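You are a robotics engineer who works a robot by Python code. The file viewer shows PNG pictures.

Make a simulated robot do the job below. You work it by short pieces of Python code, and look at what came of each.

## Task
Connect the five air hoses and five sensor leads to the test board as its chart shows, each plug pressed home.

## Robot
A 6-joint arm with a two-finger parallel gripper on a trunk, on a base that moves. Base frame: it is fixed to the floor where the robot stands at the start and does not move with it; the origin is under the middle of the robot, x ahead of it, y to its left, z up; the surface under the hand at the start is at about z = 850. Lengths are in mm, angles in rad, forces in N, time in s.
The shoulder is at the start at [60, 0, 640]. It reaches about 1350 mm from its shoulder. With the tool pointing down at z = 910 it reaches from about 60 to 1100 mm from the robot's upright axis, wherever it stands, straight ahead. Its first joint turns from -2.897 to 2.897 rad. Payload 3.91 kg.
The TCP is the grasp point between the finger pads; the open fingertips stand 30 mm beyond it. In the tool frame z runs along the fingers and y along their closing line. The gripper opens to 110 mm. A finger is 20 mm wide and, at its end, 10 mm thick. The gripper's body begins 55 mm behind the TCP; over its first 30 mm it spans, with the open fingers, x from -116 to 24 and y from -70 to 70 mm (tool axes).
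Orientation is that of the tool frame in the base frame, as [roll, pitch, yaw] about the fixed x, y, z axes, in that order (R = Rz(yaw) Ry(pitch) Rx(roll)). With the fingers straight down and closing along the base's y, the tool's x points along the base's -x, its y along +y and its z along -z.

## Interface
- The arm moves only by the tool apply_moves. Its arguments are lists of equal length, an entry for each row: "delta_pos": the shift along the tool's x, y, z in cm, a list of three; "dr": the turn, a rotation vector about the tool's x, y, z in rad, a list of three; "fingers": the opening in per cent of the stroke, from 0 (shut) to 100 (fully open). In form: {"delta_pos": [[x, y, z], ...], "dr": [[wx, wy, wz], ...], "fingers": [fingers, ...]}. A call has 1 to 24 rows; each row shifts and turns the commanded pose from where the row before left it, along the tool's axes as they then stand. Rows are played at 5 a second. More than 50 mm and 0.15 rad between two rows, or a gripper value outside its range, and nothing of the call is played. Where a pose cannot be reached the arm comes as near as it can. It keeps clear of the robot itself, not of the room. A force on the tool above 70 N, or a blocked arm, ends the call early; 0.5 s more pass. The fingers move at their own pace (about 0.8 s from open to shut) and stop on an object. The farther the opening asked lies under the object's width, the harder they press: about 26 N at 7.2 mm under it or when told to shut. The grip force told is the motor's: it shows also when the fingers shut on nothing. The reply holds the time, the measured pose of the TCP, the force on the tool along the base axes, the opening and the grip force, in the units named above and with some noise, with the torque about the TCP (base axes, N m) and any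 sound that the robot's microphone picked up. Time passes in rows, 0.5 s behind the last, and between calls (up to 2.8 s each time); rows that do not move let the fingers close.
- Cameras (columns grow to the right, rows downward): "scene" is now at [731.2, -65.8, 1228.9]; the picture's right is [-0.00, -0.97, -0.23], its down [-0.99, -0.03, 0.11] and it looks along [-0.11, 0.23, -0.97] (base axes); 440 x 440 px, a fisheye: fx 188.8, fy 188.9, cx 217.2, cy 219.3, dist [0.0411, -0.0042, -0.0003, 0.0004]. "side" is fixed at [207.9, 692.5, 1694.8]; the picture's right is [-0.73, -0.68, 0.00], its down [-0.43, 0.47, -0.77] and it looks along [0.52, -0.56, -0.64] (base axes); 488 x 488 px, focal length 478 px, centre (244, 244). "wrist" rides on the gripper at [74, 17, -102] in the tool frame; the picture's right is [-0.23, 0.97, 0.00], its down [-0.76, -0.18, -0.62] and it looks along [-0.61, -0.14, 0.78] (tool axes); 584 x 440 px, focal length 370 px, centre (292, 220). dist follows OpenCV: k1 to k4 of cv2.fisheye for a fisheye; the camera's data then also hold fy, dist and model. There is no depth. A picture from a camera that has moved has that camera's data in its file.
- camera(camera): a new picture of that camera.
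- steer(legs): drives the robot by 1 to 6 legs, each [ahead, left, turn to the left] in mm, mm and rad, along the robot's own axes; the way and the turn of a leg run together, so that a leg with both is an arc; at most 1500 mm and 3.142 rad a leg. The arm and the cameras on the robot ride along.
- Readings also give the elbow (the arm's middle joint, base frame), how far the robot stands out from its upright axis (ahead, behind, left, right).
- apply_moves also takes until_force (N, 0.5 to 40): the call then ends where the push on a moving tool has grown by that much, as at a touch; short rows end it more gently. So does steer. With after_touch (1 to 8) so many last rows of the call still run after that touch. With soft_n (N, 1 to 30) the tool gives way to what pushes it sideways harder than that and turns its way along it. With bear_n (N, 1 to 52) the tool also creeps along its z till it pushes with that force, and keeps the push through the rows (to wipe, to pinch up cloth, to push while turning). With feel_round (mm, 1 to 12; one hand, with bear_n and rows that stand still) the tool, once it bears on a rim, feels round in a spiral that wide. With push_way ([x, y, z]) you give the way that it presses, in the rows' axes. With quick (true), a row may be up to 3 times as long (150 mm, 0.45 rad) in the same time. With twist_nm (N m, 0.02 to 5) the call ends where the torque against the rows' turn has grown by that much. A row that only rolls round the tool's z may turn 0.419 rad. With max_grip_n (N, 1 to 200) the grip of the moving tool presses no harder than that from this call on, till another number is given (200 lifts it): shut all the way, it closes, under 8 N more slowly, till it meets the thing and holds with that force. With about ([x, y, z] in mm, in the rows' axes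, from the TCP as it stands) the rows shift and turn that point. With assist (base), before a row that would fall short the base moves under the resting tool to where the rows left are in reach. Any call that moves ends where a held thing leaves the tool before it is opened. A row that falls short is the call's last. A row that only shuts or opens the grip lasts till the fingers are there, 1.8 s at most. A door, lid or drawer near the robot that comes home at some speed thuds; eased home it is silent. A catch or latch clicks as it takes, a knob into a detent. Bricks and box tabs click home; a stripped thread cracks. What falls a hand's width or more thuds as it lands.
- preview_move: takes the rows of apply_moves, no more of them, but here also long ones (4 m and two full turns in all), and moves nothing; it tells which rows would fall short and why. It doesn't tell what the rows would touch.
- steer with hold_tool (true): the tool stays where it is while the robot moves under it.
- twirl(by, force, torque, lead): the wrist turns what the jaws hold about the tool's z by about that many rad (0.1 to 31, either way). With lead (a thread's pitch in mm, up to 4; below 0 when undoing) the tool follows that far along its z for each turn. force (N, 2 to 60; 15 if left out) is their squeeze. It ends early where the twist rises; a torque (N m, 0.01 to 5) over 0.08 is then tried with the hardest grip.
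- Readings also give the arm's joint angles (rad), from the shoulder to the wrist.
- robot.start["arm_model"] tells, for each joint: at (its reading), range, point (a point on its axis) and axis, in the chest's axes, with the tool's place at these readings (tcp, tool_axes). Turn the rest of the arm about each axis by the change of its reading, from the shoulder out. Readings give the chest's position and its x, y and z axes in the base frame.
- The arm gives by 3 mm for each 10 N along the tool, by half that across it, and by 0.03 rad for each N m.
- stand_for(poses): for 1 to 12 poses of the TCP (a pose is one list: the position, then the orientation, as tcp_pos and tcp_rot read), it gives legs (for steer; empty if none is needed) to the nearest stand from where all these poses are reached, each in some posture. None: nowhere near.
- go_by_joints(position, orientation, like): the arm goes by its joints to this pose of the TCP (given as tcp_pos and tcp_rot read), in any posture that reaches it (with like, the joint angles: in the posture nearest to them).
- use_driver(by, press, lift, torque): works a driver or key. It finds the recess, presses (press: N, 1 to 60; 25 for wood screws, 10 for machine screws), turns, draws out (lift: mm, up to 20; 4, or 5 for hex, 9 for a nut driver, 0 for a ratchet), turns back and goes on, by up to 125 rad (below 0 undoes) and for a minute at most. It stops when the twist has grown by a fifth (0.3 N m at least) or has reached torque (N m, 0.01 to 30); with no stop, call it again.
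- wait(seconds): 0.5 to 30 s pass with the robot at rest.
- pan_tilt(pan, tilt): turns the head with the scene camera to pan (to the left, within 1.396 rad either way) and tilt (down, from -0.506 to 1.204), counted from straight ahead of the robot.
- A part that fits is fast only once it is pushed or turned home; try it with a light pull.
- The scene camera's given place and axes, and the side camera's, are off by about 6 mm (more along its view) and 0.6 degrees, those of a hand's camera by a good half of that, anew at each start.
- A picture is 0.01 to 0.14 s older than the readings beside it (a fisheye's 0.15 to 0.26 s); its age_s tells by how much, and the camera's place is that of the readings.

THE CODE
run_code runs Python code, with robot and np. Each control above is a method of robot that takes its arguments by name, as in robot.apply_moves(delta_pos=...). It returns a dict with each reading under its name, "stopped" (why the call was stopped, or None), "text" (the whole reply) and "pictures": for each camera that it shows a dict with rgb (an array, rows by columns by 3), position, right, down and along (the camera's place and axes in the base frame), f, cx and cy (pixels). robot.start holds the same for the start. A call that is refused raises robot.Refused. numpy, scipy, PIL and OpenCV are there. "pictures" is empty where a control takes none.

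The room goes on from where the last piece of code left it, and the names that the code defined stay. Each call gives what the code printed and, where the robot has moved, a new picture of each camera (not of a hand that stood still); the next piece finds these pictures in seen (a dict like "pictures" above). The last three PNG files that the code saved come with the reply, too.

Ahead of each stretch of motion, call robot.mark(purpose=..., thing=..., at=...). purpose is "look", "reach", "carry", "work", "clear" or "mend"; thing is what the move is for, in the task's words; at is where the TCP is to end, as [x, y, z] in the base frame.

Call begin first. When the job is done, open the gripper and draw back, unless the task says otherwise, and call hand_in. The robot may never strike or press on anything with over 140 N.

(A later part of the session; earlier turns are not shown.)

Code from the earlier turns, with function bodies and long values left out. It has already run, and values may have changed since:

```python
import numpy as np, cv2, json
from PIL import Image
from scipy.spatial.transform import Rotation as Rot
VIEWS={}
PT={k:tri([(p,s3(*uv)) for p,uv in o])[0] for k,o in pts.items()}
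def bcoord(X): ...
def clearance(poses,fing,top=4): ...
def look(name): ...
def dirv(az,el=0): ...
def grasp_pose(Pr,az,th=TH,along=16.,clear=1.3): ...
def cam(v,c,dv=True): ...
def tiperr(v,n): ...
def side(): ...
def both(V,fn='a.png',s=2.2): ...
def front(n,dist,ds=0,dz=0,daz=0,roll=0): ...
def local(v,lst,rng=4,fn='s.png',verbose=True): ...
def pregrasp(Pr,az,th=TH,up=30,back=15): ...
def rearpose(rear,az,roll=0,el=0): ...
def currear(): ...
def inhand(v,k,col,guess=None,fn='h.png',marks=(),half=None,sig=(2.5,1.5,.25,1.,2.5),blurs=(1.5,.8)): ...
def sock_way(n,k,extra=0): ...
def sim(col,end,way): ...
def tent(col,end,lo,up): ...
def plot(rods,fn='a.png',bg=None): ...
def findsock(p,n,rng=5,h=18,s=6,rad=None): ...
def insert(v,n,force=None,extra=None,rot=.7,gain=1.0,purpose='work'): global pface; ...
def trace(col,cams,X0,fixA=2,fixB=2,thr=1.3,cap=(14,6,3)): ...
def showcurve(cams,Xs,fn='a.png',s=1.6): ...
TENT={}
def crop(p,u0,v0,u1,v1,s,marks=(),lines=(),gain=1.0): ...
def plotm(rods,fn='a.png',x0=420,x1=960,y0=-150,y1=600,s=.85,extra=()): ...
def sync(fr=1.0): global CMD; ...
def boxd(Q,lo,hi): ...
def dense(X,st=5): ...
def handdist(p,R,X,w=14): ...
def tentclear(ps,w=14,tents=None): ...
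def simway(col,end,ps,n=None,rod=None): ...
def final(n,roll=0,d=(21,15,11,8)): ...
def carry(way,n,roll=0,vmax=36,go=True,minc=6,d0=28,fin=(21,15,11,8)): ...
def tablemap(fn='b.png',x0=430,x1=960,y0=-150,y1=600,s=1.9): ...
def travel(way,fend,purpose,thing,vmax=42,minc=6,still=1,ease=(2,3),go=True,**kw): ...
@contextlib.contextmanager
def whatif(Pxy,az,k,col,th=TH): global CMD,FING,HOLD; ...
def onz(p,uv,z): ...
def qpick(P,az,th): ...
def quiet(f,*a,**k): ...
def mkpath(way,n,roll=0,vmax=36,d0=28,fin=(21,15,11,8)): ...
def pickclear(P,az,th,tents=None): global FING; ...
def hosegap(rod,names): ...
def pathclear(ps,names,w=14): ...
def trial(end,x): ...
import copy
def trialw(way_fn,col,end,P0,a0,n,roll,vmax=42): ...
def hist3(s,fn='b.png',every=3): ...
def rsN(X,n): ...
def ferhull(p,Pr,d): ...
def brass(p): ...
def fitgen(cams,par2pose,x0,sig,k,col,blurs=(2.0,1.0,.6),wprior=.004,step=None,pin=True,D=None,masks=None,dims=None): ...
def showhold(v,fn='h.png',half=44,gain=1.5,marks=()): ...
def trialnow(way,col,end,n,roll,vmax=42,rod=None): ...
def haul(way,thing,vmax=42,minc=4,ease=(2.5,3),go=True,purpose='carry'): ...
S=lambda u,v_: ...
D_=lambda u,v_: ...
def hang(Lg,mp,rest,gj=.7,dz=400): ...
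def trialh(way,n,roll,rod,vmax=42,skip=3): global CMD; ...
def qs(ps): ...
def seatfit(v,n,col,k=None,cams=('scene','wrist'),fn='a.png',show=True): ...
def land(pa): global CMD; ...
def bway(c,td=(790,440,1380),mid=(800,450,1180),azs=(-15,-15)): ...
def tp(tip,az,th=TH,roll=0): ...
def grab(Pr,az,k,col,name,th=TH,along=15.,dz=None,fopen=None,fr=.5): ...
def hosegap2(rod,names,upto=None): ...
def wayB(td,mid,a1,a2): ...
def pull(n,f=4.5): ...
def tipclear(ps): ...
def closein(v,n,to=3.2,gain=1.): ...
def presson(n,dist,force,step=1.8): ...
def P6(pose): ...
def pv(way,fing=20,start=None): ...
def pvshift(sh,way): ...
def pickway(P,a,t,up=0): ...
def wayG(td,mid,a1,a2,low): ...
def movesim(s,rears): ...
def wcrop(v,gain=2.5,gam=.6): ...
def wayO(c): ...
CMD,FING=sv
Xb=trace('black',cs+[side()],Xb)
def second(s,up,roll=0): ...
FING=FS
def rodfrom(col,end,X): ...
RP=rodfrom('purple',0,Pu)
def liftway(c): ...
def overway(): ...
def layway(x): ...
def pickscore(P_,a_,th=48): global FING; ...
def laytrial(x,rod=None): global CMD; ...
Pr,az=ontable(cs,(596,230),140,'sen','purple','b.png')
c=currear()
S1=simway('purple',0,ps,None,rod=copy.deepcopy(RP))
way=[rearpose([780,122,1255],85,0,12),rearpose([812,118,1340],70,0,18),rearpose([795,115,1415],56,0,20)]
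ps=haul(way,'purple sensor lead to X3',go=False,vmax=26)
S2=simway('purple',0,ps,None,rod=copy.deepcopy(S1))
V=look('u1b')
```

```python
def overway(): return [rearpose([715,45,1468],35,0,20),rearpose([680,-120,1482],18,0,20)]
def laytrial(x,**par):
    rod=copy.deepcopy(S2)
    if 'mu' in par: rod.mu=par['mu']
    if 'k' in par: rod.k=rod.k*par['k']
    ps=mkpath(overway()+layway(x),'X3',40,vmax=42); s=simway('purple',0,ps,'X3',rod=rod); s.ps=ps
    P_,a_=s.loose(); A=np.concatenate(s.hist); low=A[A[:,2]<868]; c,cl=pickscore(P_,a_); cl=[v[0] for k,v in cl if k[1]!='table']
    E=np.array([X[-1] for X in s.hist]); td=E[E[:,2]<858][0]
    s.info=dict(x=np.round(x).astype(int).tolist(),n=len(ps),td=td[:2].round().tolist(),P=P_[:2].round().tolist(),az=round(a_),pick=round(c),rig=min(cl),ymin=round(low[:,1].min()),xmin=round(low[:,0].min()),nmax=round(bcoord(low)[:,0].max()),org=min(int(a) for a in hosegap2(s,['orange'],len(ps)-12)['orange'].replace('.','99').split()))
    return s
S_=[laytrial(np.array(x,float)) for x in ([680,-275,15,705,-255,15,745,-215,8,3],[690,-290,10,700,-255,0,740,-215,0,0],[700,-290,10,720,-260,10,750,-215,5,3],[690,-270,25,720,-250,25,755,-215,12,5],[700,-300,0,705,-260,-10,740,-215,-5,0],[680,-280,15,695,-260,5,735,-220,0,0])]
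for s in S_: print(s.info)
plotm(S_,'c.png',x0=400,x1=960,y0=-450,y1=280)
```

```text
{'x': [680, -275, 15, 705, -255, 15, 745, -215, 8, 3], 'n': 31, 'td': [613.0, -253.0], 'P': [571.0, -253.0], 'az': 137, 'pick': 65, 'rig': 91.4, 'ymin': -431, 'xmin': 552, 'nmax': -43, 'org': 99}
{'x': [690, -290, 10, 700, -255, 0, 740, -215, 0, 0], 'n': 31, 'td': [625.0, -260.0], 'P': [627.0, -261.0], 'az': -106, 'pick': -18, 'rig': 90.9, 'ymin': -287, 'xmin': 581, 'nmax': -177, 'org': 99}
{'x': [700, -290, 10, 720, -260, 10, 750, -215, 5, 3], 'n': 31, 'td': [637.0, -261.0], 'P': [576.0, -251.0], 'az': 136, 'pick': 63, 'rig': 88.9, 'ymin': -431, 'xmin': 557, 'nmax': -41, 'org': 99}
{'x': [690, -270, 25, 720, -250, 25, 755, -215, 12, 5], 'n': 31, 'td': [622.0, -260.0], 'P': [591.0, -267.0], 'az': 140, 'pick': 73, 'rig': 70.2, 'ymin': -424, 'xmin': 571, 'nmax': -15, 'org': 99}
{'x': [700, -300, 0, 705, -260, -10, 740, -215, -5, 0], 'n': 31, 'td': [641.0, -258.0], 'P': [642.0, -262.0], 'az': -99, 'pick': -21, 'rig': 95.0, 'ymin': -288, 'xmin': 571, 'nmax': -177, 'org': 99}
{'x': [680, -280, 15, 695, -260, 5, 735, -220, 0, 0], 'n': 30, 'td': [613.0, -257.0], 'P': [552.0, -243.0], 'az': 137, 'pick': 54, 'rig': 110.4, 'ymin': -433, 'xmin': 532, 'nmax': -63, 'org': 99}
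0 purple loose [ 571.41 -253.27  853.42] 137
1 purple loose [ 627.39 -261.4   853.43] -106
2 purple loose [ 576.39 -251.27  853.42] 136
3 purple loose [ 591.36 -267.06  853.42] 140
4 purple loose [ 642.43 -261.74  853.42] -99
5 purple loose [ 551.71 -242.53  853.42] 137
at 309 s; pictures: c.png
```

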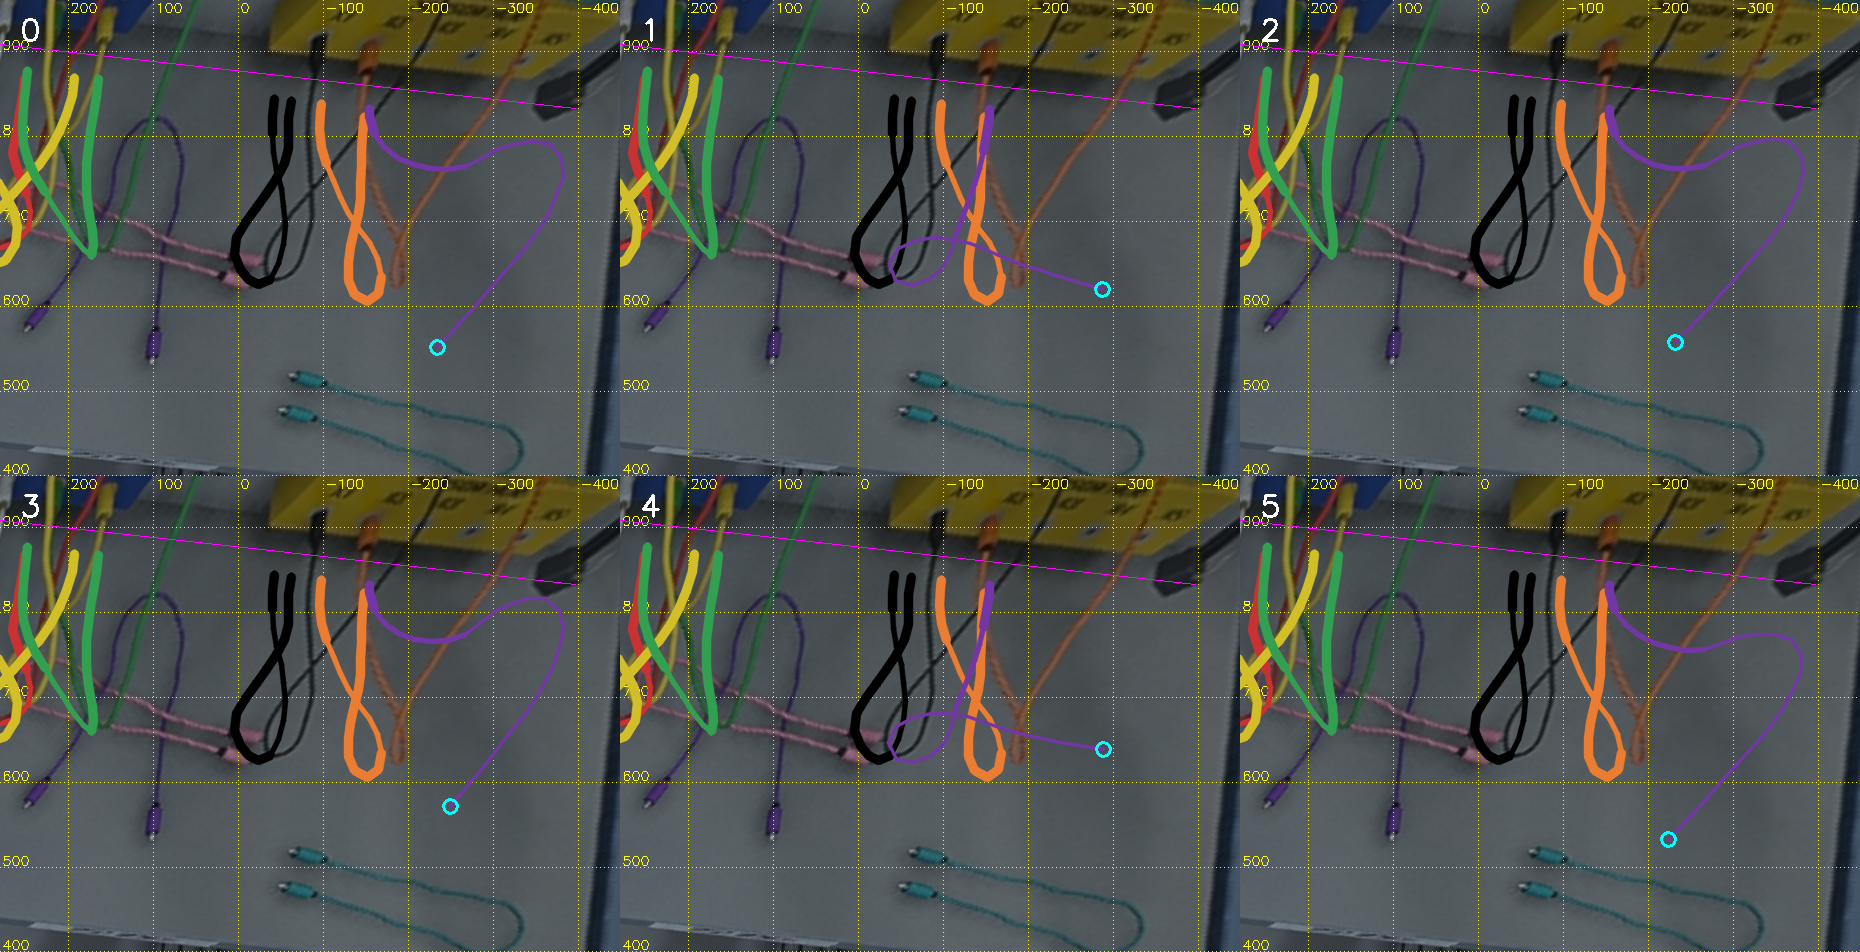

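```python
res=[]
for base in ([680,-250,28,712,-272,28,755,-232,15,6],[670,-245,35,700,-280,30,750,-240,15,6]):
    for dx,dy in ((0,0),(35,0),(-35,0),(0,-40),(0,30),(30,-35)):
        x=np.array(base,float); x[0]+=dx; x[1]+=dy; s=laytrial(x); res.append(s); print(s.info)
plotm(res[:6],'c.png',x0=400,x1=960,y0=-450,y1=280)
```

```text
{'x': [680, -250, 28, 712, -272, 28, 755, -232, 15, 6], 'n': 31, 'td': [610.0, -250.0], 'P': [576.0, -249.0], 'az': 135, 'pick': 61, 'rig': 90.1, 'ymin': -448, 'xmin': 557, 'nmax': -42, 'org': 99}
{'x': [715, -250, 28, 712, -272, 28, 755, -232, 15, 6], 'n': 31, 'td': [644.0, -249.0], 'P': [583.0, -225.0], 'az': 127, 'pick': 36, 'rig': 100.0, 'ymin': -456, 'xmin': 567, 'nmax': -51, 'org': 99}
{'x': [645, -250, 28, 712, -272, 28, 755, -232, 15, 6], 'n': 31, 'td': [576.0, -250.0], 'P': [569.0, -259.0], 'az': 139, 'pick': 67, 'rig': 90.0, 'ymin': -440, 'xmin': 549, 'nmax': -42, 'org': 99}
{'x': [680, -290, 28, 712, -272, 28, 755, -232, 15, 6], 'n': 32, 'td': [610.0, -284.0], 'P': [579.0, -294.0], 'az': 149, 'pick': 88, 'rig': 68.7, 'ymin': -440, 'xmin': 556, 'nmax': -11, 'org': 99}
{'x': [680, -220, 28, 712, -272, 28, 755, -232, 15, 6], 'n': 30, 'td': [610.0, -225.0], 'P': [581.0, -220.0], 'az': 126, 'pick': 33, 'rig': 104.5, 'ymin': -450, 'xmin': 565, 'nmax': -56, 'org': 35}
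{'x': [710, -285, 28, 712, -272, 28, 755, -232, 15, 6], 'n': 31, 'td': [640.0, -279.0], 'P': [577.0, -273.0], 'az': 143, 'pick': 76, 'rig': 78.4, 'ymin': -451, 'xmin': 556, 'nmax': -26, 'org': 99}
{'x': [670, -245, 35, 700, -280, 30, 750, -240, 15, 6], 'n': 31, 'td': [599.0, -256.0], 'P': [565.0, -257.0], 'az': 139, 'pick': 65, 'rig': 94.3, 'ymin': -460, 'xmin': 544, 'nmax': -46, 'org': 99}
{'x': [705, -245, 35, 700, -280, 30, 750, -240, 15, 6], 'n': 31, 'td': [633.0, -256.0], 'P': [572.0, -233.0], 'az': 131, 'pick': 50, 'rig': 101.9, 'ymin': -464, 'xmin': 554, 'nmax': -54, 'org': 99}
{'x': [635, -245, 35, 700, -280, 30, 750, -240, 15, 6], 'n': 31, 'td': [566.0, -256.0], 'P': [557.0, -265.0], 'az': 142, 'pick': 68, 'rig': 96.2, 'ymin': -448, 'xmin': 536, 'nmax': -48, 'org': 99}
{'x': [670, -285, 35, 700, -280, 30, 750, -240, 15, 6], 'n': 31, 'td': [600.0, -288.0], 'P': [567.0, -297.0], 'az': 151, 'pick': 88, 'rig': 77.5, 'ymin': -452, 'xmin': 543, 'nmax': -27, 'org': 99}
{'x': [670, -215, 35, 700, -280, 30, 750, -240, 15, 6], 'n': 30, 'td': [599.0, -231.0], 'P': [568.0, -227.0], 'az': 130, 'pick': 47, 'rig': 107.3, 'ymin': -458, 'xmin': 551, 'nmax': -60, 'org': 35}
{'x': [700, -280, 35, 700, -280, 30, 750, -240, 15, 6], 'n': 31, 'td': [629.0, -283.0], 'P': [567.0, -276.0], 'az': 145, 'pick': 76, 'rig': 85.2, 'ymin': -461, 'xmin': 545, 'nmax': -37, 'org': 99}
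0 purple loose [ 576.22 -249.3   853.42] 135
1 purple loose [ 582.95 -224.81  853.42] 127
2 purple loose [ 569.22 -259.28  853.42] 139
3 purple loose [ 579.42 -293.52  853.42] 149
4 purple loose [ 580.86 -219.63  853.42] 126
5 purple loose [ 577.09 -272.66  853.42] 143
at 309 s; pictures: c.png
```

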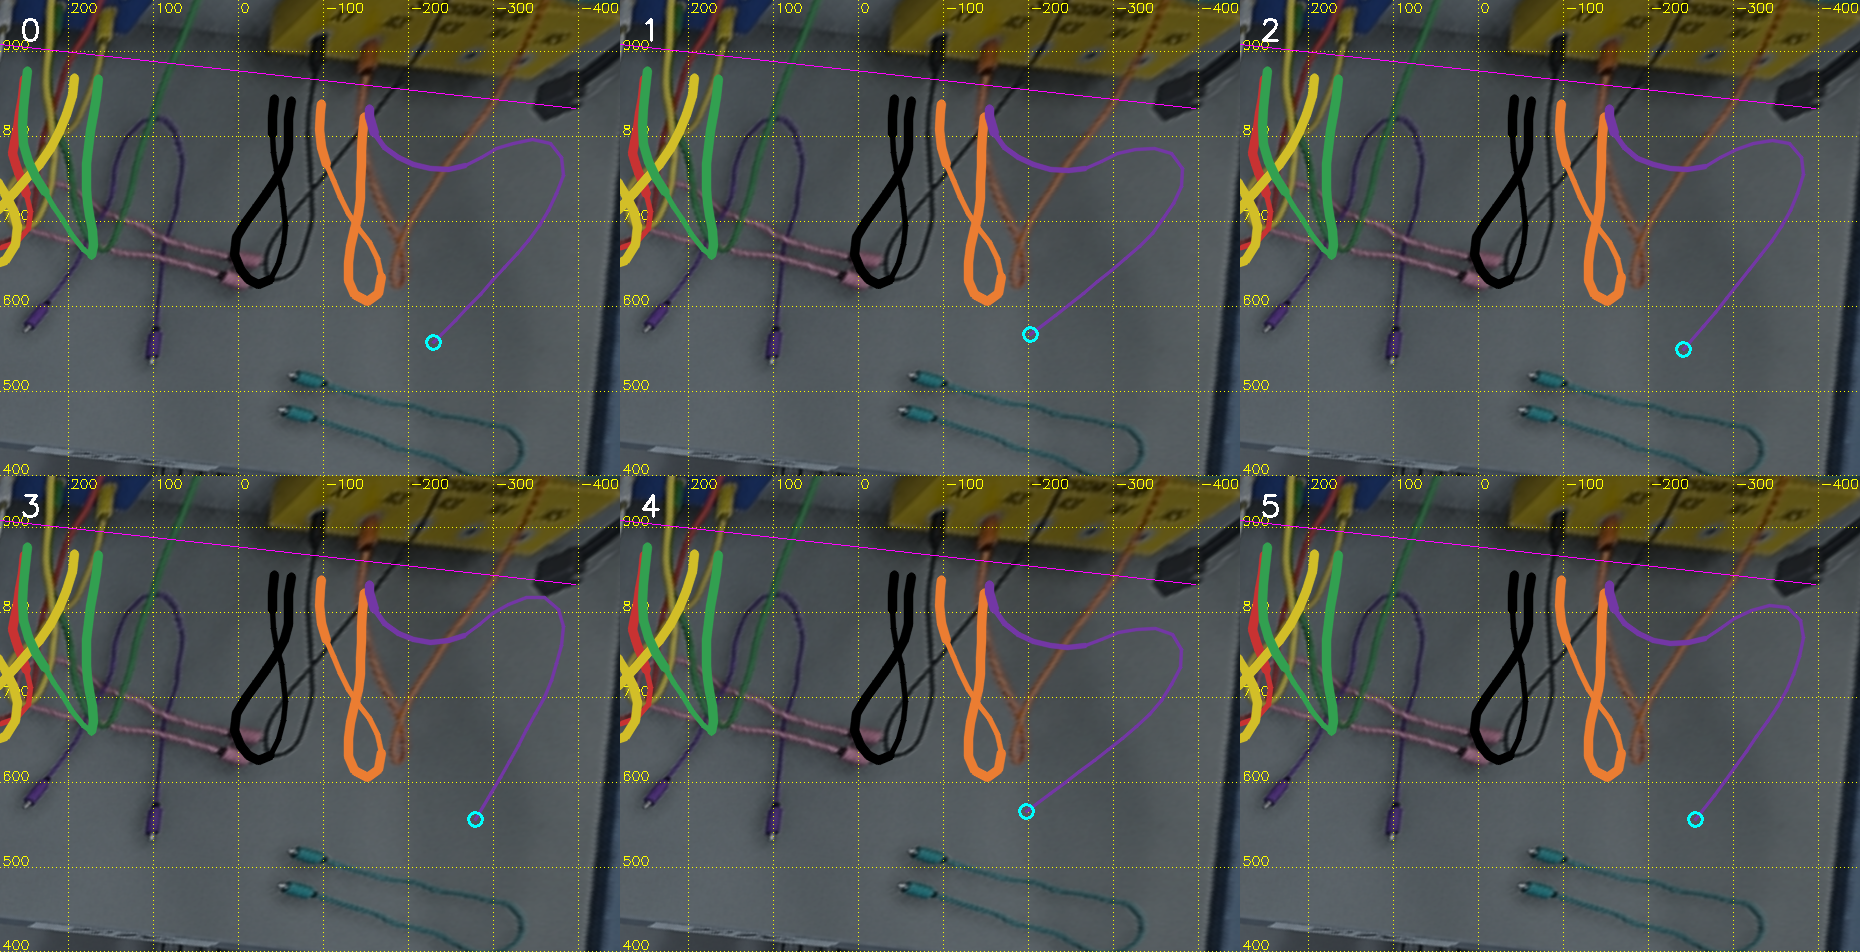

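```python
way=overway()+[rearpose([676,-245,1385],26,0,15),rearpose([704,-272,1190],28,4,7)]
ps=haul(way,'purple sensor lead to X3',go=False,vmax=36,ease=(5,2)); S3=simway('purple',0,ps,None,rod=copy.deepcopy(S2)); print(hosegap2(S3,['green','black','orange'])); print(np.array([X[-1] for X in S3.hist]).round(0).tolist())
haul(way,'purple sensor lead to X3',vmax=36,ease=(5,2))
V=look('u1c'); Image.fromarray(crop(V['pics']['side'],250,30,488,370,3.5,marks=S3.X())).save('c.png'); both(V)
```

```text
21 rows [(('body', 'board'), (111.2, 0)), (('fing', 'board'), (123.4, 0)), (('head', 'board'), (132.7, 0))] every row is in reach
{'green': '. . . . . . . . . . . . . . . . . . . . . .', 'black': '. . . . . . . . . . . . . . . . . . . . . .', 'orange': '. . . . . . . . . . . . . . . . . . . . . .'}
[[725.0, 89.0, 929.0], [714.0, 86.0, 937.0], [697.0, 81.0, 947.0], [676.0, 71.0, 961.0], [654.0, 55.0, 974.0], [639.0, 30.0, 982.0], [629.0, 1.0, 986.0], [622.0, -29.0, 989.0], [617.0, -61.0, 992.0], [615.0, -94.0, 993.0], [614.0, -129.0, 987.0], [612.0, -163.0, 972.0], [610.0, -193.0, 950.0], [608.0, -220.0, 925.0], [606.0, -238.0, 894.0], [606.0, -249.0, 861.0], [606.0, -249.0, 853.0], [606.0, -248.0, 852.0], [606.0, -248.0, 851.0], [606.0, -248.0, 851.0], [606.0, -248.0, 850.0], [606.0, -248.0, 850.0]]
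21 rows [(('body', 'board'), (111.2, 0)), (('fing', 'board'), (123.4, 0)), (('head', 'board'), (132.7, 0))] every row is in reach
t 321.3 tcp [ 693.  -277.9 1211.2] err [-1.44  1.21 -0.79] [-0.18 -0.16 -0.09] F [0.7, 0.1, -0.1] w 12.7 25.3 | None | ["joints allow a turn about the tool's z of: [3.665, -2.269]"]
at 322 s; pictures: scene, wrist, side, c.png, a.png
```

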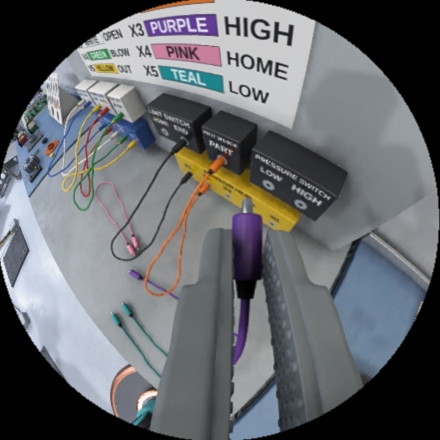

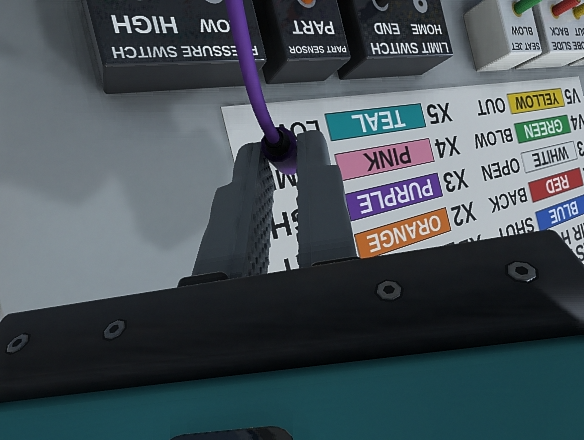

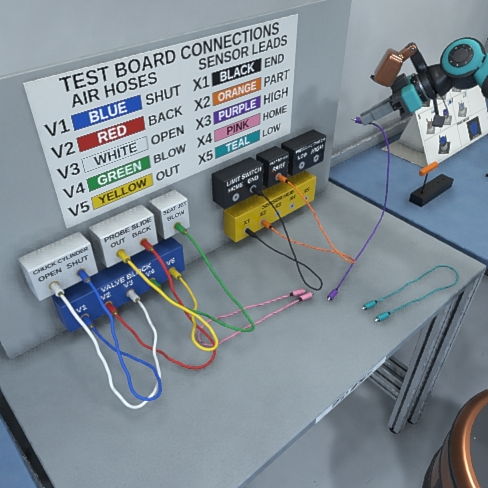

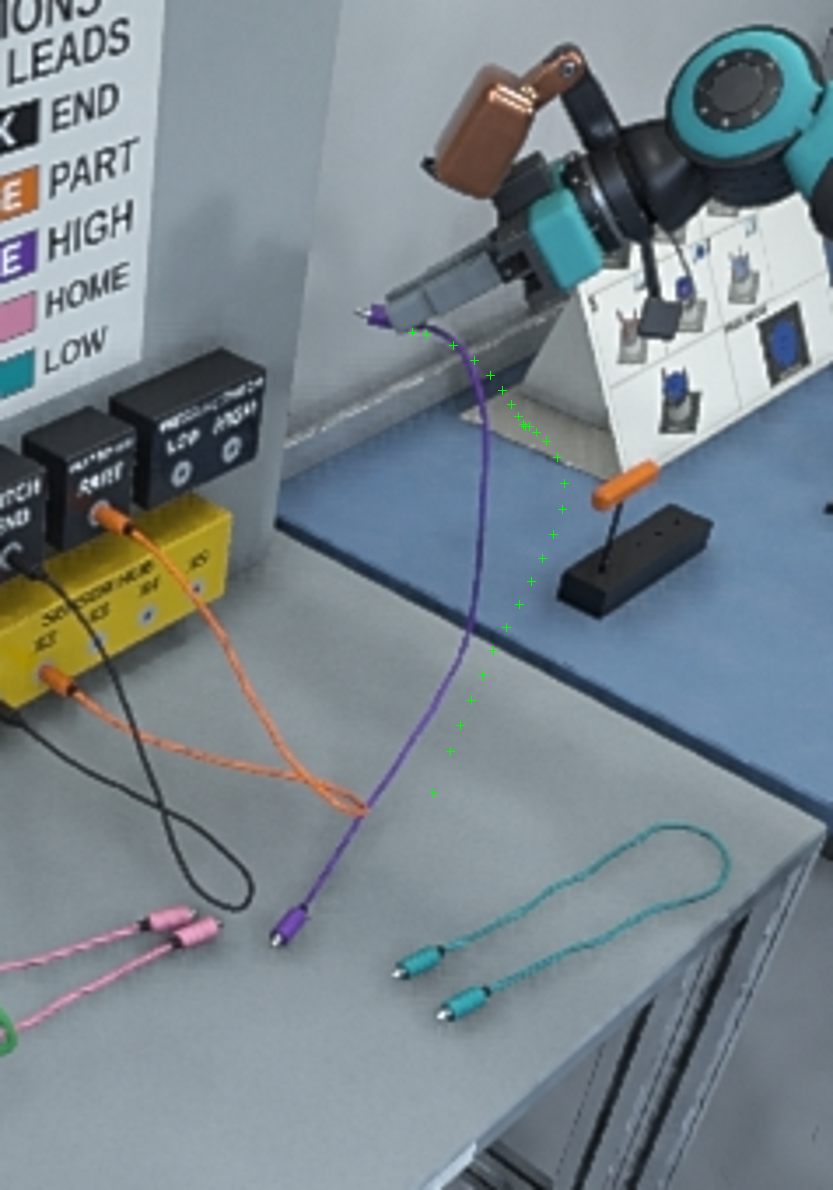

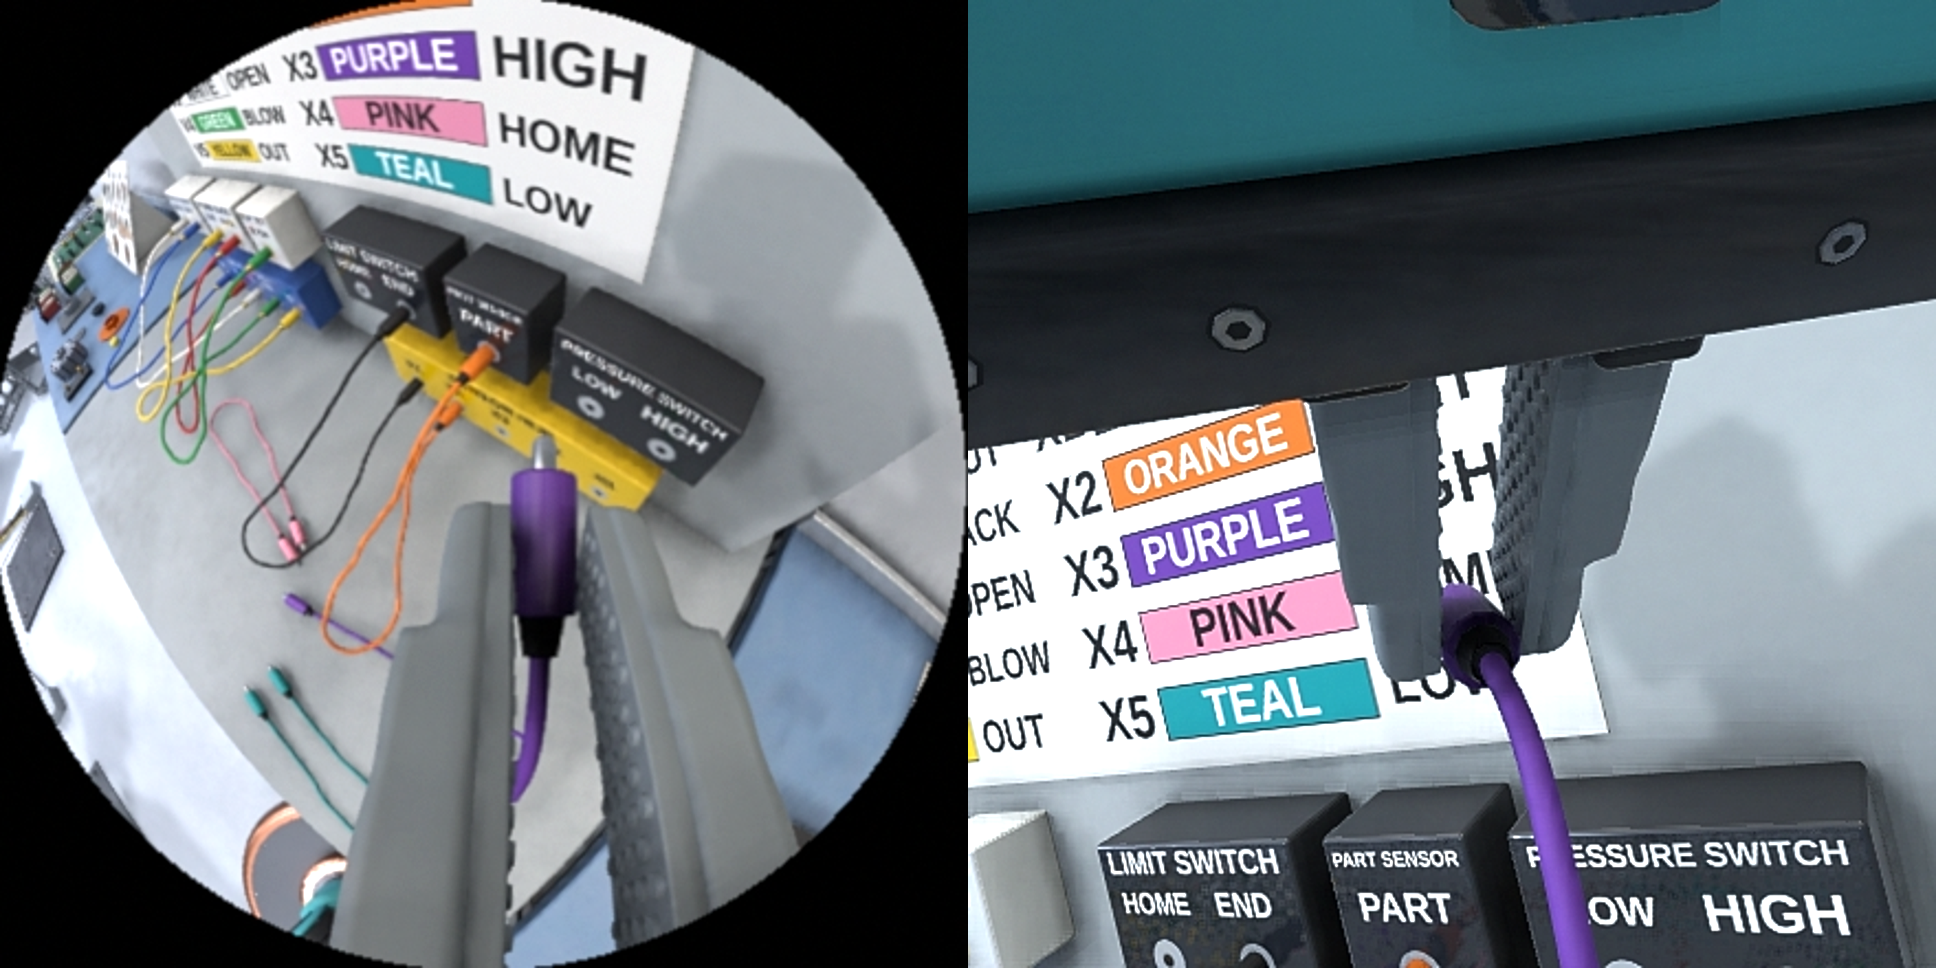

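```python
cs=[cam('u1c','scene'),side()]
print(onz(side(),(250+303/3.5,30+908/3.5),857),onz(side(),(250+275/3.5,30+944/3.5),857))
print(onz(cs[0],(308/2.2,608/2.2),857),onz(cs[0],(286/2.2,597/2.2),857))
sv=CMD; PSL=ps
for mu in (.1,.2,.35):
    CMD=ps[12]; rod=copy.deepcopy(S2); CMD=sv
    r0=copy.deepcopy(S2); r0.mu=mu
    CMD=VIEWS['u1b']['p'],VIEWS['u1b']['R']
    s=simway('purple',0,PSL,None,rod=r0); CMD=sv
    print(mu,s.loose(),s.X()[::4].round(0).tolist()); globals()['S3_%d'%int(mu*100)]=s
showcurve(cs,[S3_10.X(),S3_20.X()],'c.png',s=2)
```

```text
[600.02 -71.62 857.  ] [594.54 -30.24 857.  ]
[602.97 -60.21 857.  ] [596.59 -29.53 857.  ]
0.1 (array([ 605.04, -167.25,  863.7 ]), np.float64(99.26619849931313)) [[704.0, -272.0, 1190.0], [661.0, -309.0, 1148.0], [648.0, -345.0, 1072.0], [649.0, -394.0, 1001.0], [626.0, -350.0, 946.0], [619.0, -270.0, 916.0], [609.0, -194.0, 877.0]]
0.2 (array([ 604.08, -182.6 ,  863.97]), np.float64(100.30993937313124)) [[704.0, -272.0, 1190.0], [662.0, -310.0, 1149.0], [650.0, -351.0, 1075.0], [652.0, -404.0, 1007.0], [627.0, -363.0, 950.0], [619.0, -284.0, 918.0], [609.0, -209.0, 878.0]]
0.35 (array([ 603.93, -220.19,  864.94]), np.float64(102.66063201547881)) [[704.0, -272.0, 1190.0], [663.0, -314.0, 1151.0], [654.0, -364.0, 1082.0], [660.0, -426.0, 1023.0], [632.0, -394.0, 963.0], [622.0, -318.0, 925.0], [610.0, -245.0, 881.0]]
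at 322 s; pictures: c.png
```

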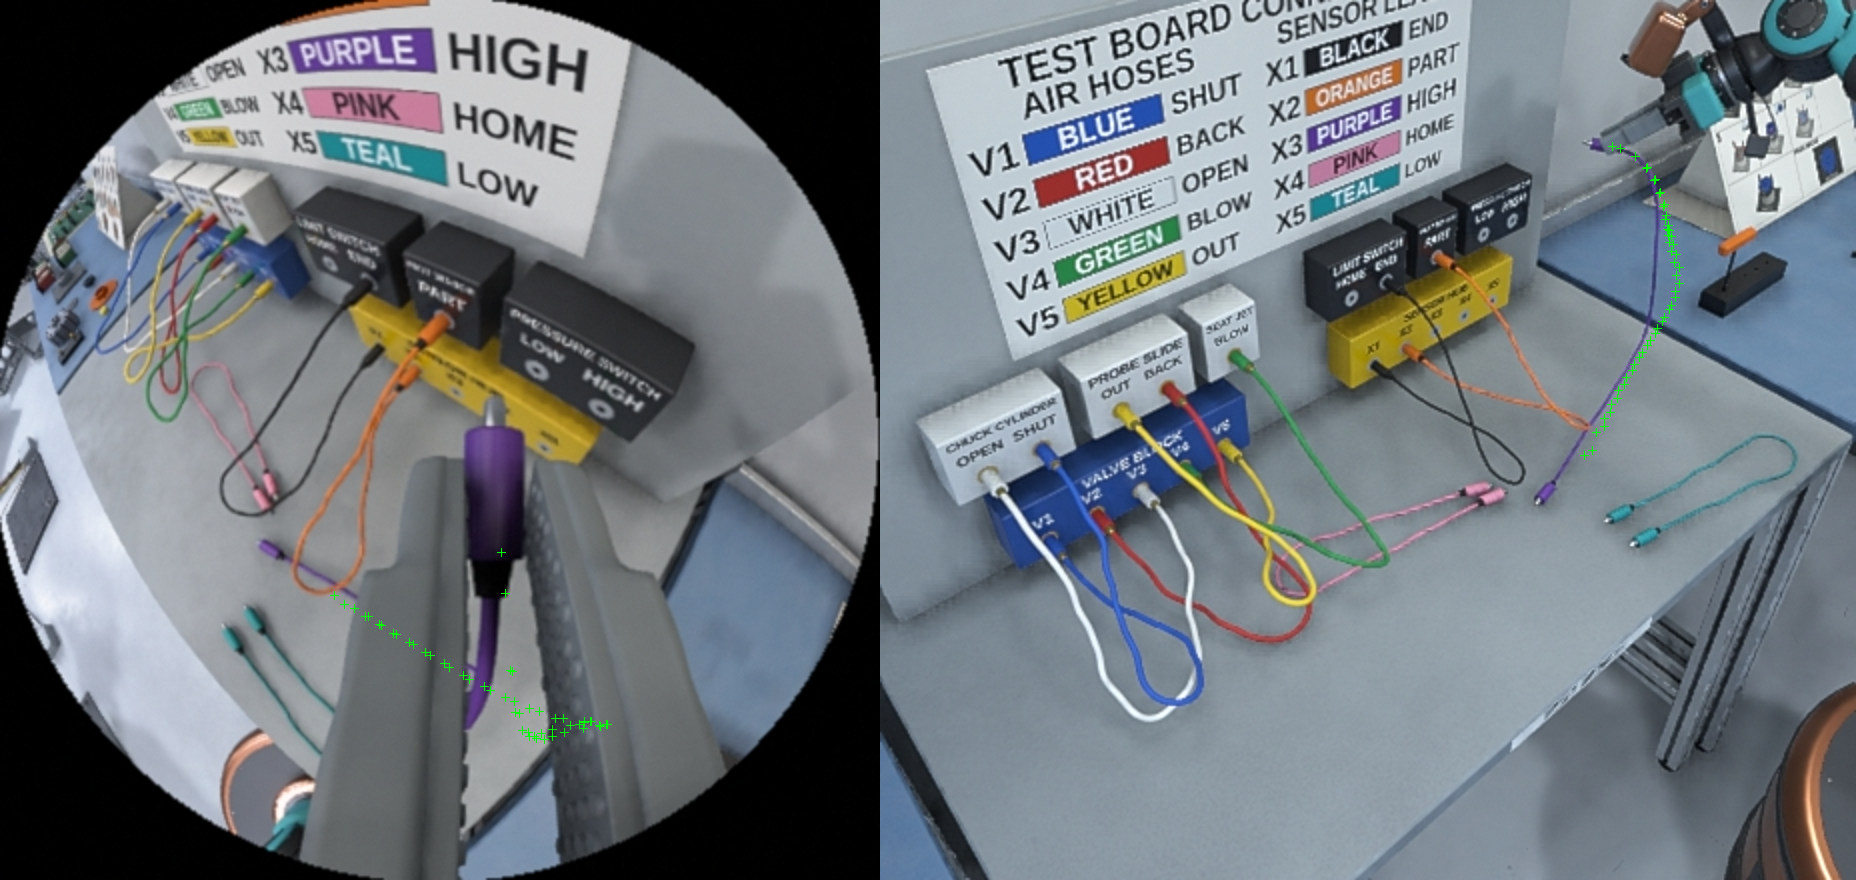

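```python
R4=copy.deepcopy(S3_10); X=R4.X(); e0=X[-2]+9*R4.R[-1][:,0]; Re=R4.R[-1].copy(); d0=Re[:,0]; d1=dirv(101)
v_=np.cross(d0,d1); Re1=Rot.from_rotvec(v_/np.linalg.norm(v_)*np.arcsin(np.linalg.norm(v_))).as_matrix()@Re
for a in np.r_[np.linspace(0,1,12),np.ones(5)]: R4.step(R4.p0,R4.R[0].copy(),endpose=(e0+(np.array([603,-62,855.])-e0)*a,d1,Re1))
R4.mu=1.1
for i in range(4): R4.step(R4.p0,R4.R[0].copy())
print(R4.loose())
def downtrial(way,mu=1.1):
    rod=copy.deepcopy(R4); rod.mu=mu
    ps=mkpath(way,'X3',40,vmax=42); s=simway('purple',0,ps,'X3',rod=rod); s.ps=ps
    P_,a_=s.loose(); A=np.concatenate(s.hist); low=A[A[:,2]<868]
    print(len(ps),P_[:2].round(),round(a_),'pick',[round(pickscore(P_,a_,th)[0]) for th in (30,48)],'ymin',round(low[:,1].min()),'xmin',round(low[:,0].min()),clearance(ps,12,1)); return s
ways=[[rearpose([755,-232,975],15,22),front('X3',62,-28,6,6,37)],
      [rearpose([735,-320,1060],35,8),rearpose([765,-270,960],30,25),front('X3',62,-35,6,15,37)],
      [rearpose([760,-300,1080],45,8),rearpose([775,-260,960],35,25),front('X3',58,-35,6,18,37)],
      [rearpose([750,-380,1080],45,8),rearpose([765,-330,950],50,20),front('X3',58,-50,6,25,35)]]
S_=[downtrial(w) for w in ways]+[downtrial(ways[0],.5),downtrial(ways[2],.5)]
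sd0=side(); plotm(S_,'c.png',x0=400,x1=960,y0=-450,y1=280)
```

```text
(array([604.96, -91.16, 863.32]), np.float64(97.13565815446509))
15 [609. -94.] 103 pick [-23, -12] ymin -355 xmin 602 [(('head', 'hub'), (24.8, 14))]
17 [ 608. -103.] 98 pick [-21, -13] ymin -375 xmin 602 [(('head', 'hub'), (24.8, 16))]
18 [ 614. -108.] 110 pick [-25, -12] ymin -376 xmin 602 [(('head', 'upX'), (11.3, 6))]
21 [ 614. -153.] 101 pick [-13, -12] ymin -443 xmin 603 [(('head', 'upX'), (18.5, 9))]
15 [612. -73.] 97 pick [-9, -25] ymin -378 xmin 575 [(('head', 'hub'), (24.8, 14))]
18 [624. -93.] 98 pick [-26, -12] ymin -432 xmin 606 [(('head', 'upX'), (11.3, 6))]
0 purple loose [609.3  -93.75 853.42] 103
1 purple loose [ 608.3  -102.77  853.42] 98
2 purple loose [ 614.12 -108.02  853.42] 110
3 purple loose [ 613.8  -152.94  853.41] 101
4 purple loose [612.23 -72.89 853.42] 97
5 purple loose [623.81 -93.12 853.42] 98
at 322 s; pictures: c.png
```

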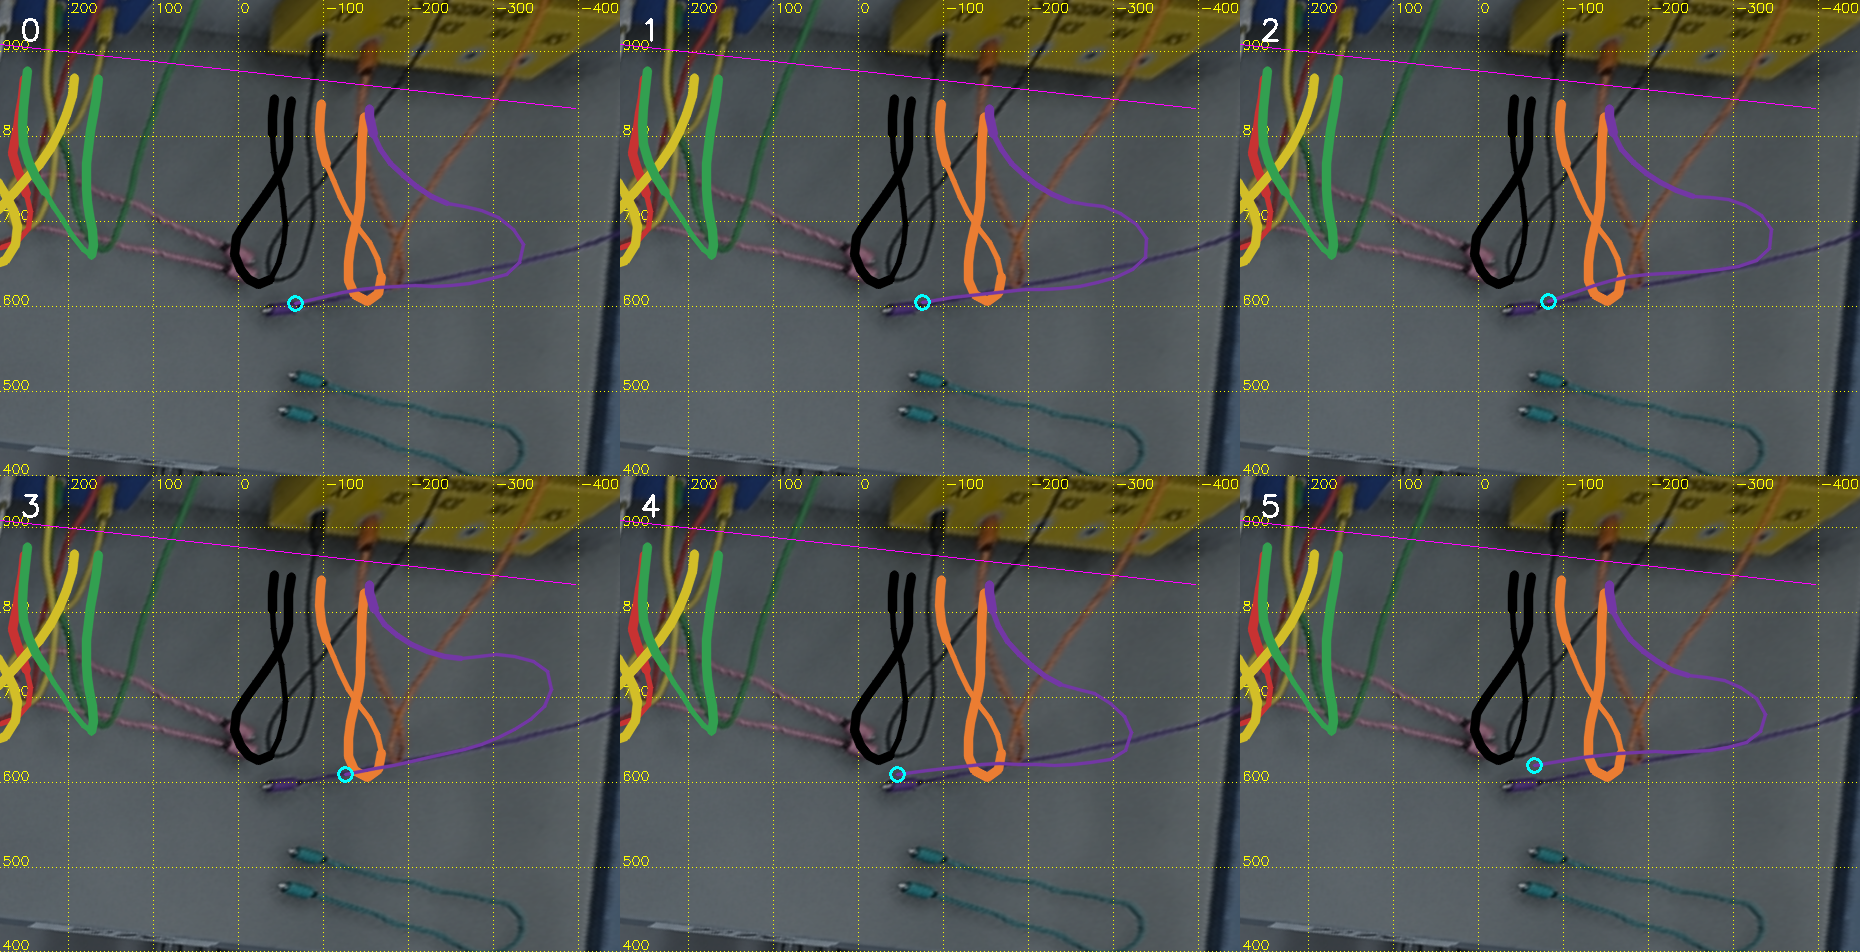

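```python
for col in ('orange','black'):
    X,L=rsN(TENT[col],25); X=trace(col,cs,X); TENT[col]=X; print(col,X[::2].round(0).tolist())
showcurve(cs,[TENT['orange'],TENT['black']],'c.png',s=2)
FS=FING; FING=22
for P_,a_ in (((603,-62),100),((607,-90),100),((600,-40),98),((590,-200),120)):
    for th in (27,35,48,55):
        print(P_,th,end=' '); tentclear([pregrasp(P_,a_,th,28,10),grasp_pose(np.array([*P_,857.]),a_,th,14.)],24,tents={k:TENT[k] for k in ('orange','black')}); print()
FING=FS
```

```text
orange [[838.0, -99.0, 910.0], [795.0, -94.0, 907.0], [753.0, -107.0, 897.0], [713.0, -125.0, 891.0], [674.0, -147.0, 887.0], [632.0, -158.0, 889.0], [603.0, -134.0, 905.0], [629.0, -112.0, 928.0], [669.0, -117.0, 947.0], [706.0, -127.0, 970.0], [743.0, -138.0, 993.0], [782.0, -143.0, 1015.0], [823.0, -148.0, 1028.0]]
black [[844.0, -42.0, 910.0], [802.0, -39.0, 905.0], [761.0, -46.0, 897.0], [719.0, -49.0, 896.0], [678.0, -50.0, 898.0], [637.0, -48.0, 886.0], [641.0, -27.0, 916.0], [679.0, -15.0, 932.0], [705.0, -13.0, 958.0], [731.0, -33.0, 981.0], [764.0, -47.0, 1002.0], [800.0, -56.0, 1022.0], [842.0, -63.0, 1030.0]]
(603, -62) 27 orange 7b 1b
black 4f 6f

(603, -62) 35 orange -4b -14b
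black 4f 6f

(603, -62) 48 orange -13b -19b
black 4f 9f

(603, -62) 55 orange -13b -14b
black 5f 10f

(607, -90) 27 orange -5f -20b
black 21f 23f

(607, -90) 35 orange -11f -17b
black 22f 24f

(607, -90) 48 orange -12f -12f
black 24f 25f

(607, -90) 55 orange -12f -13f
black 25f 24f

(600, -40) 27 orange 25b 19b
black 1f 1f

(600, -40) 35 orange 12b 3b
black 1f 1f

(600, -40) 48 orange -11b -22b
black 1f 3f

(600, -40) 55 orange -21b -27b
black 1f 4f

(590, -200) 27 orange 22f 25f

(590, -200) 35 orange 22f 27f

(590, -200) 48 orange 22f 29f

(590, -200) 55 orange 23f 29f
at 322 s; pictures: c.png
```

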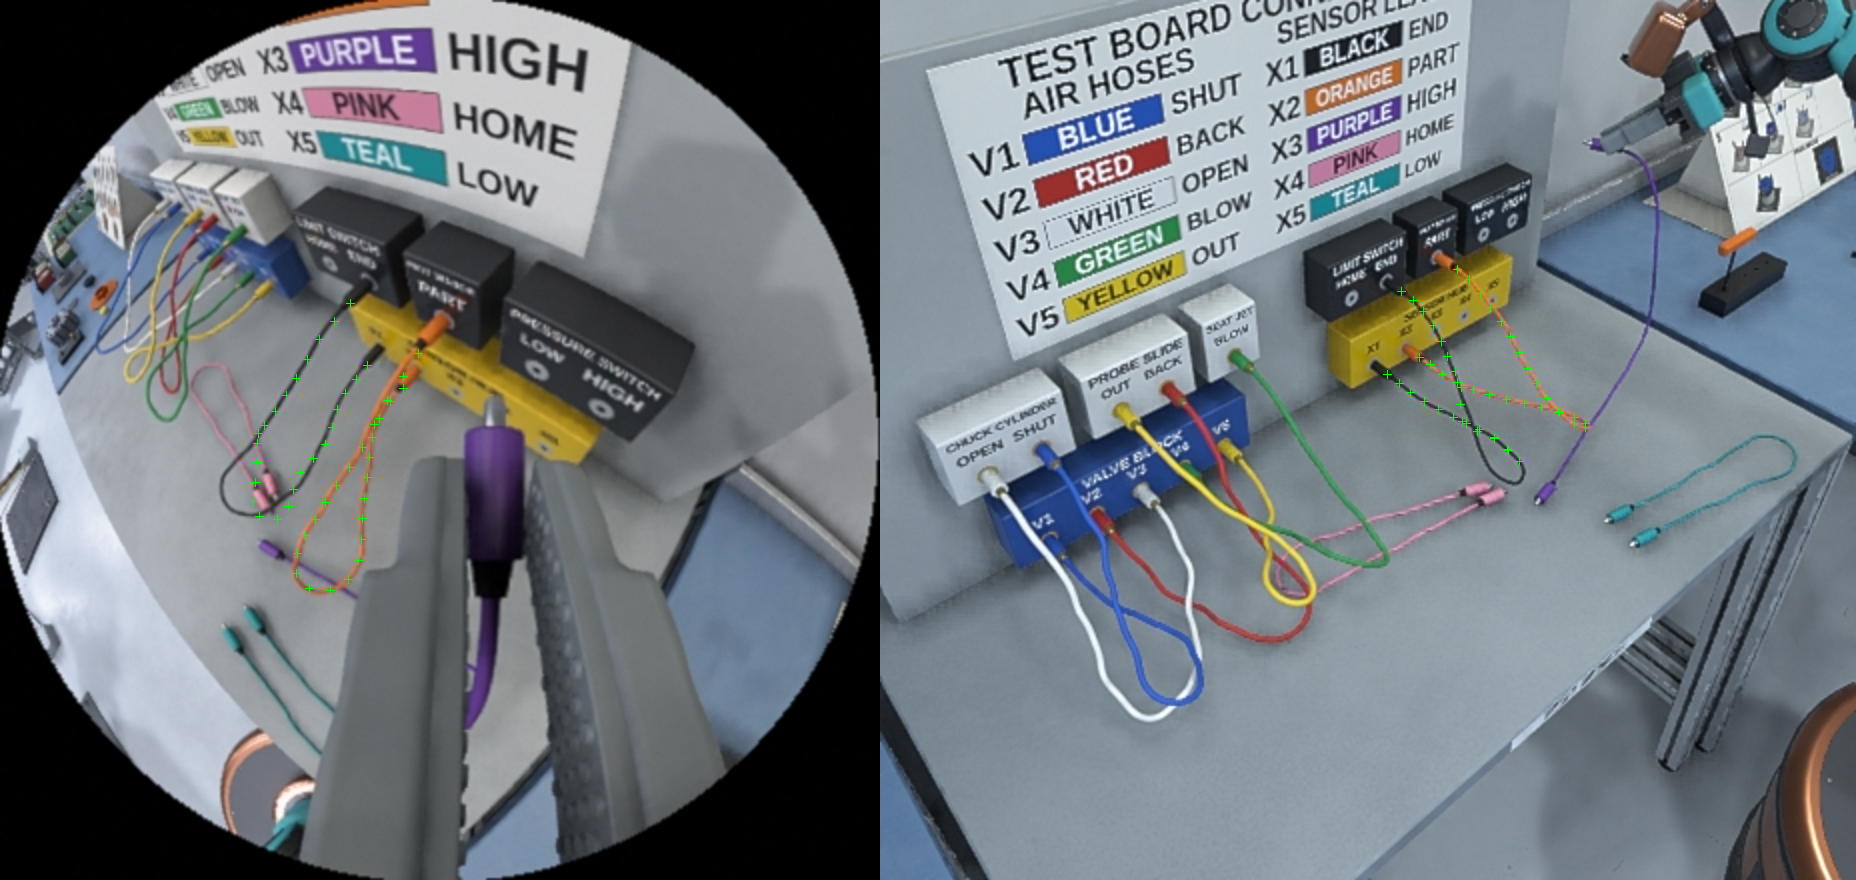

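```python
TENT['black']=Xb
way=[rearpose([748,-245,985],16,22),front('X3',62,-34,6,7,38)]
ps=carry(way,'X3',40,vmax=40,go=False); print(qs(ps)[::2].round(2))
carry(way,'X3',40,vmax=40)
V=look('x3a'); both(V)
local('x3a',[('scene','X3'),('scene','X4'),('wrist','X4')])
print(inhand('x3a','sen','purple',marks=[PT['X3']],half=40,sig=(1.5,1,.25,1,1.5))); print(tiperr('x3a','X3'))
```

```text
15 rows [(('head', 'hub'), (24.8, 14)), (('fing', 'hub'), (24.9, 14)), (('head', 'upX'), (27.0, 14))] every row is in reach
orange . . . . . . . . . 6b -9b -11b -13b -13b -12b
[[ 0.11 -0.08  1.58  0.64  0.97 -0.75  0.  ]
 [ 0.1  -0.05  1.65  0.66  0.92 -0.73  0.  ]
 [ 0.09 -0.01  1.75  0.72  0.84 -0.67  0.  ]
 [ 0.06  0.01  1.87  0.89  0.69 -0.63  0.  ]
 [-0.01  0.02  1.97  1.13  0.5  -0.59  0.  ]
 [-0.11  0.08  1.94  1.11  0.32 -0.42  0.  ]
 [-0.1   0.1   1.91  1.11  0.33 -0.41  0.  ]
 [-0.1   0.11  1.9   1.1   0.33 -0.41  0.  ]]
15 rows [(('head', 'hub'), (24.8, 14)), (('fing', 'hub'), (24.9, 14)), (('head', 'upX'), (27.0, 14))] every row is in reach
orange . . . . . . . . . 6b -9b -11b -13b -13b -12b
t 325.7 tcp [ 802.9 -166.3  927.8] err [-0.88  0.13  0.43] [-0.32 -0.03 -0.16] F [0.1, -0.8, -0.5] w 12.7 26.2 | None | ["joints allow a turn about the tool's z of: [3.316, -2.618]"]
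local x3a [('s', 'X3'), ('s', 'X4')] dv [-2.26 -0.95 -0.71] [-0.01  0.01  0.  ] dh [-0.1  -0.06 -0.04] res px [0.0, 0.1, 0.0, -0.0]
change fwd,up,side,yaw,pitch [-0.4  -0.09 -0.   -0.22 -0.58] score 2.27
hold rear [10.76  0.03 22.43] tilt 46.5 yaw -0.2
(array([ 810.91, -153.37,  909.19]), array([-6.1, -0.3]))
[-11.37  -1.19  -0.65]
at 326 s; pictures: scene, wrist, side, a.png, s.png, h.png
```

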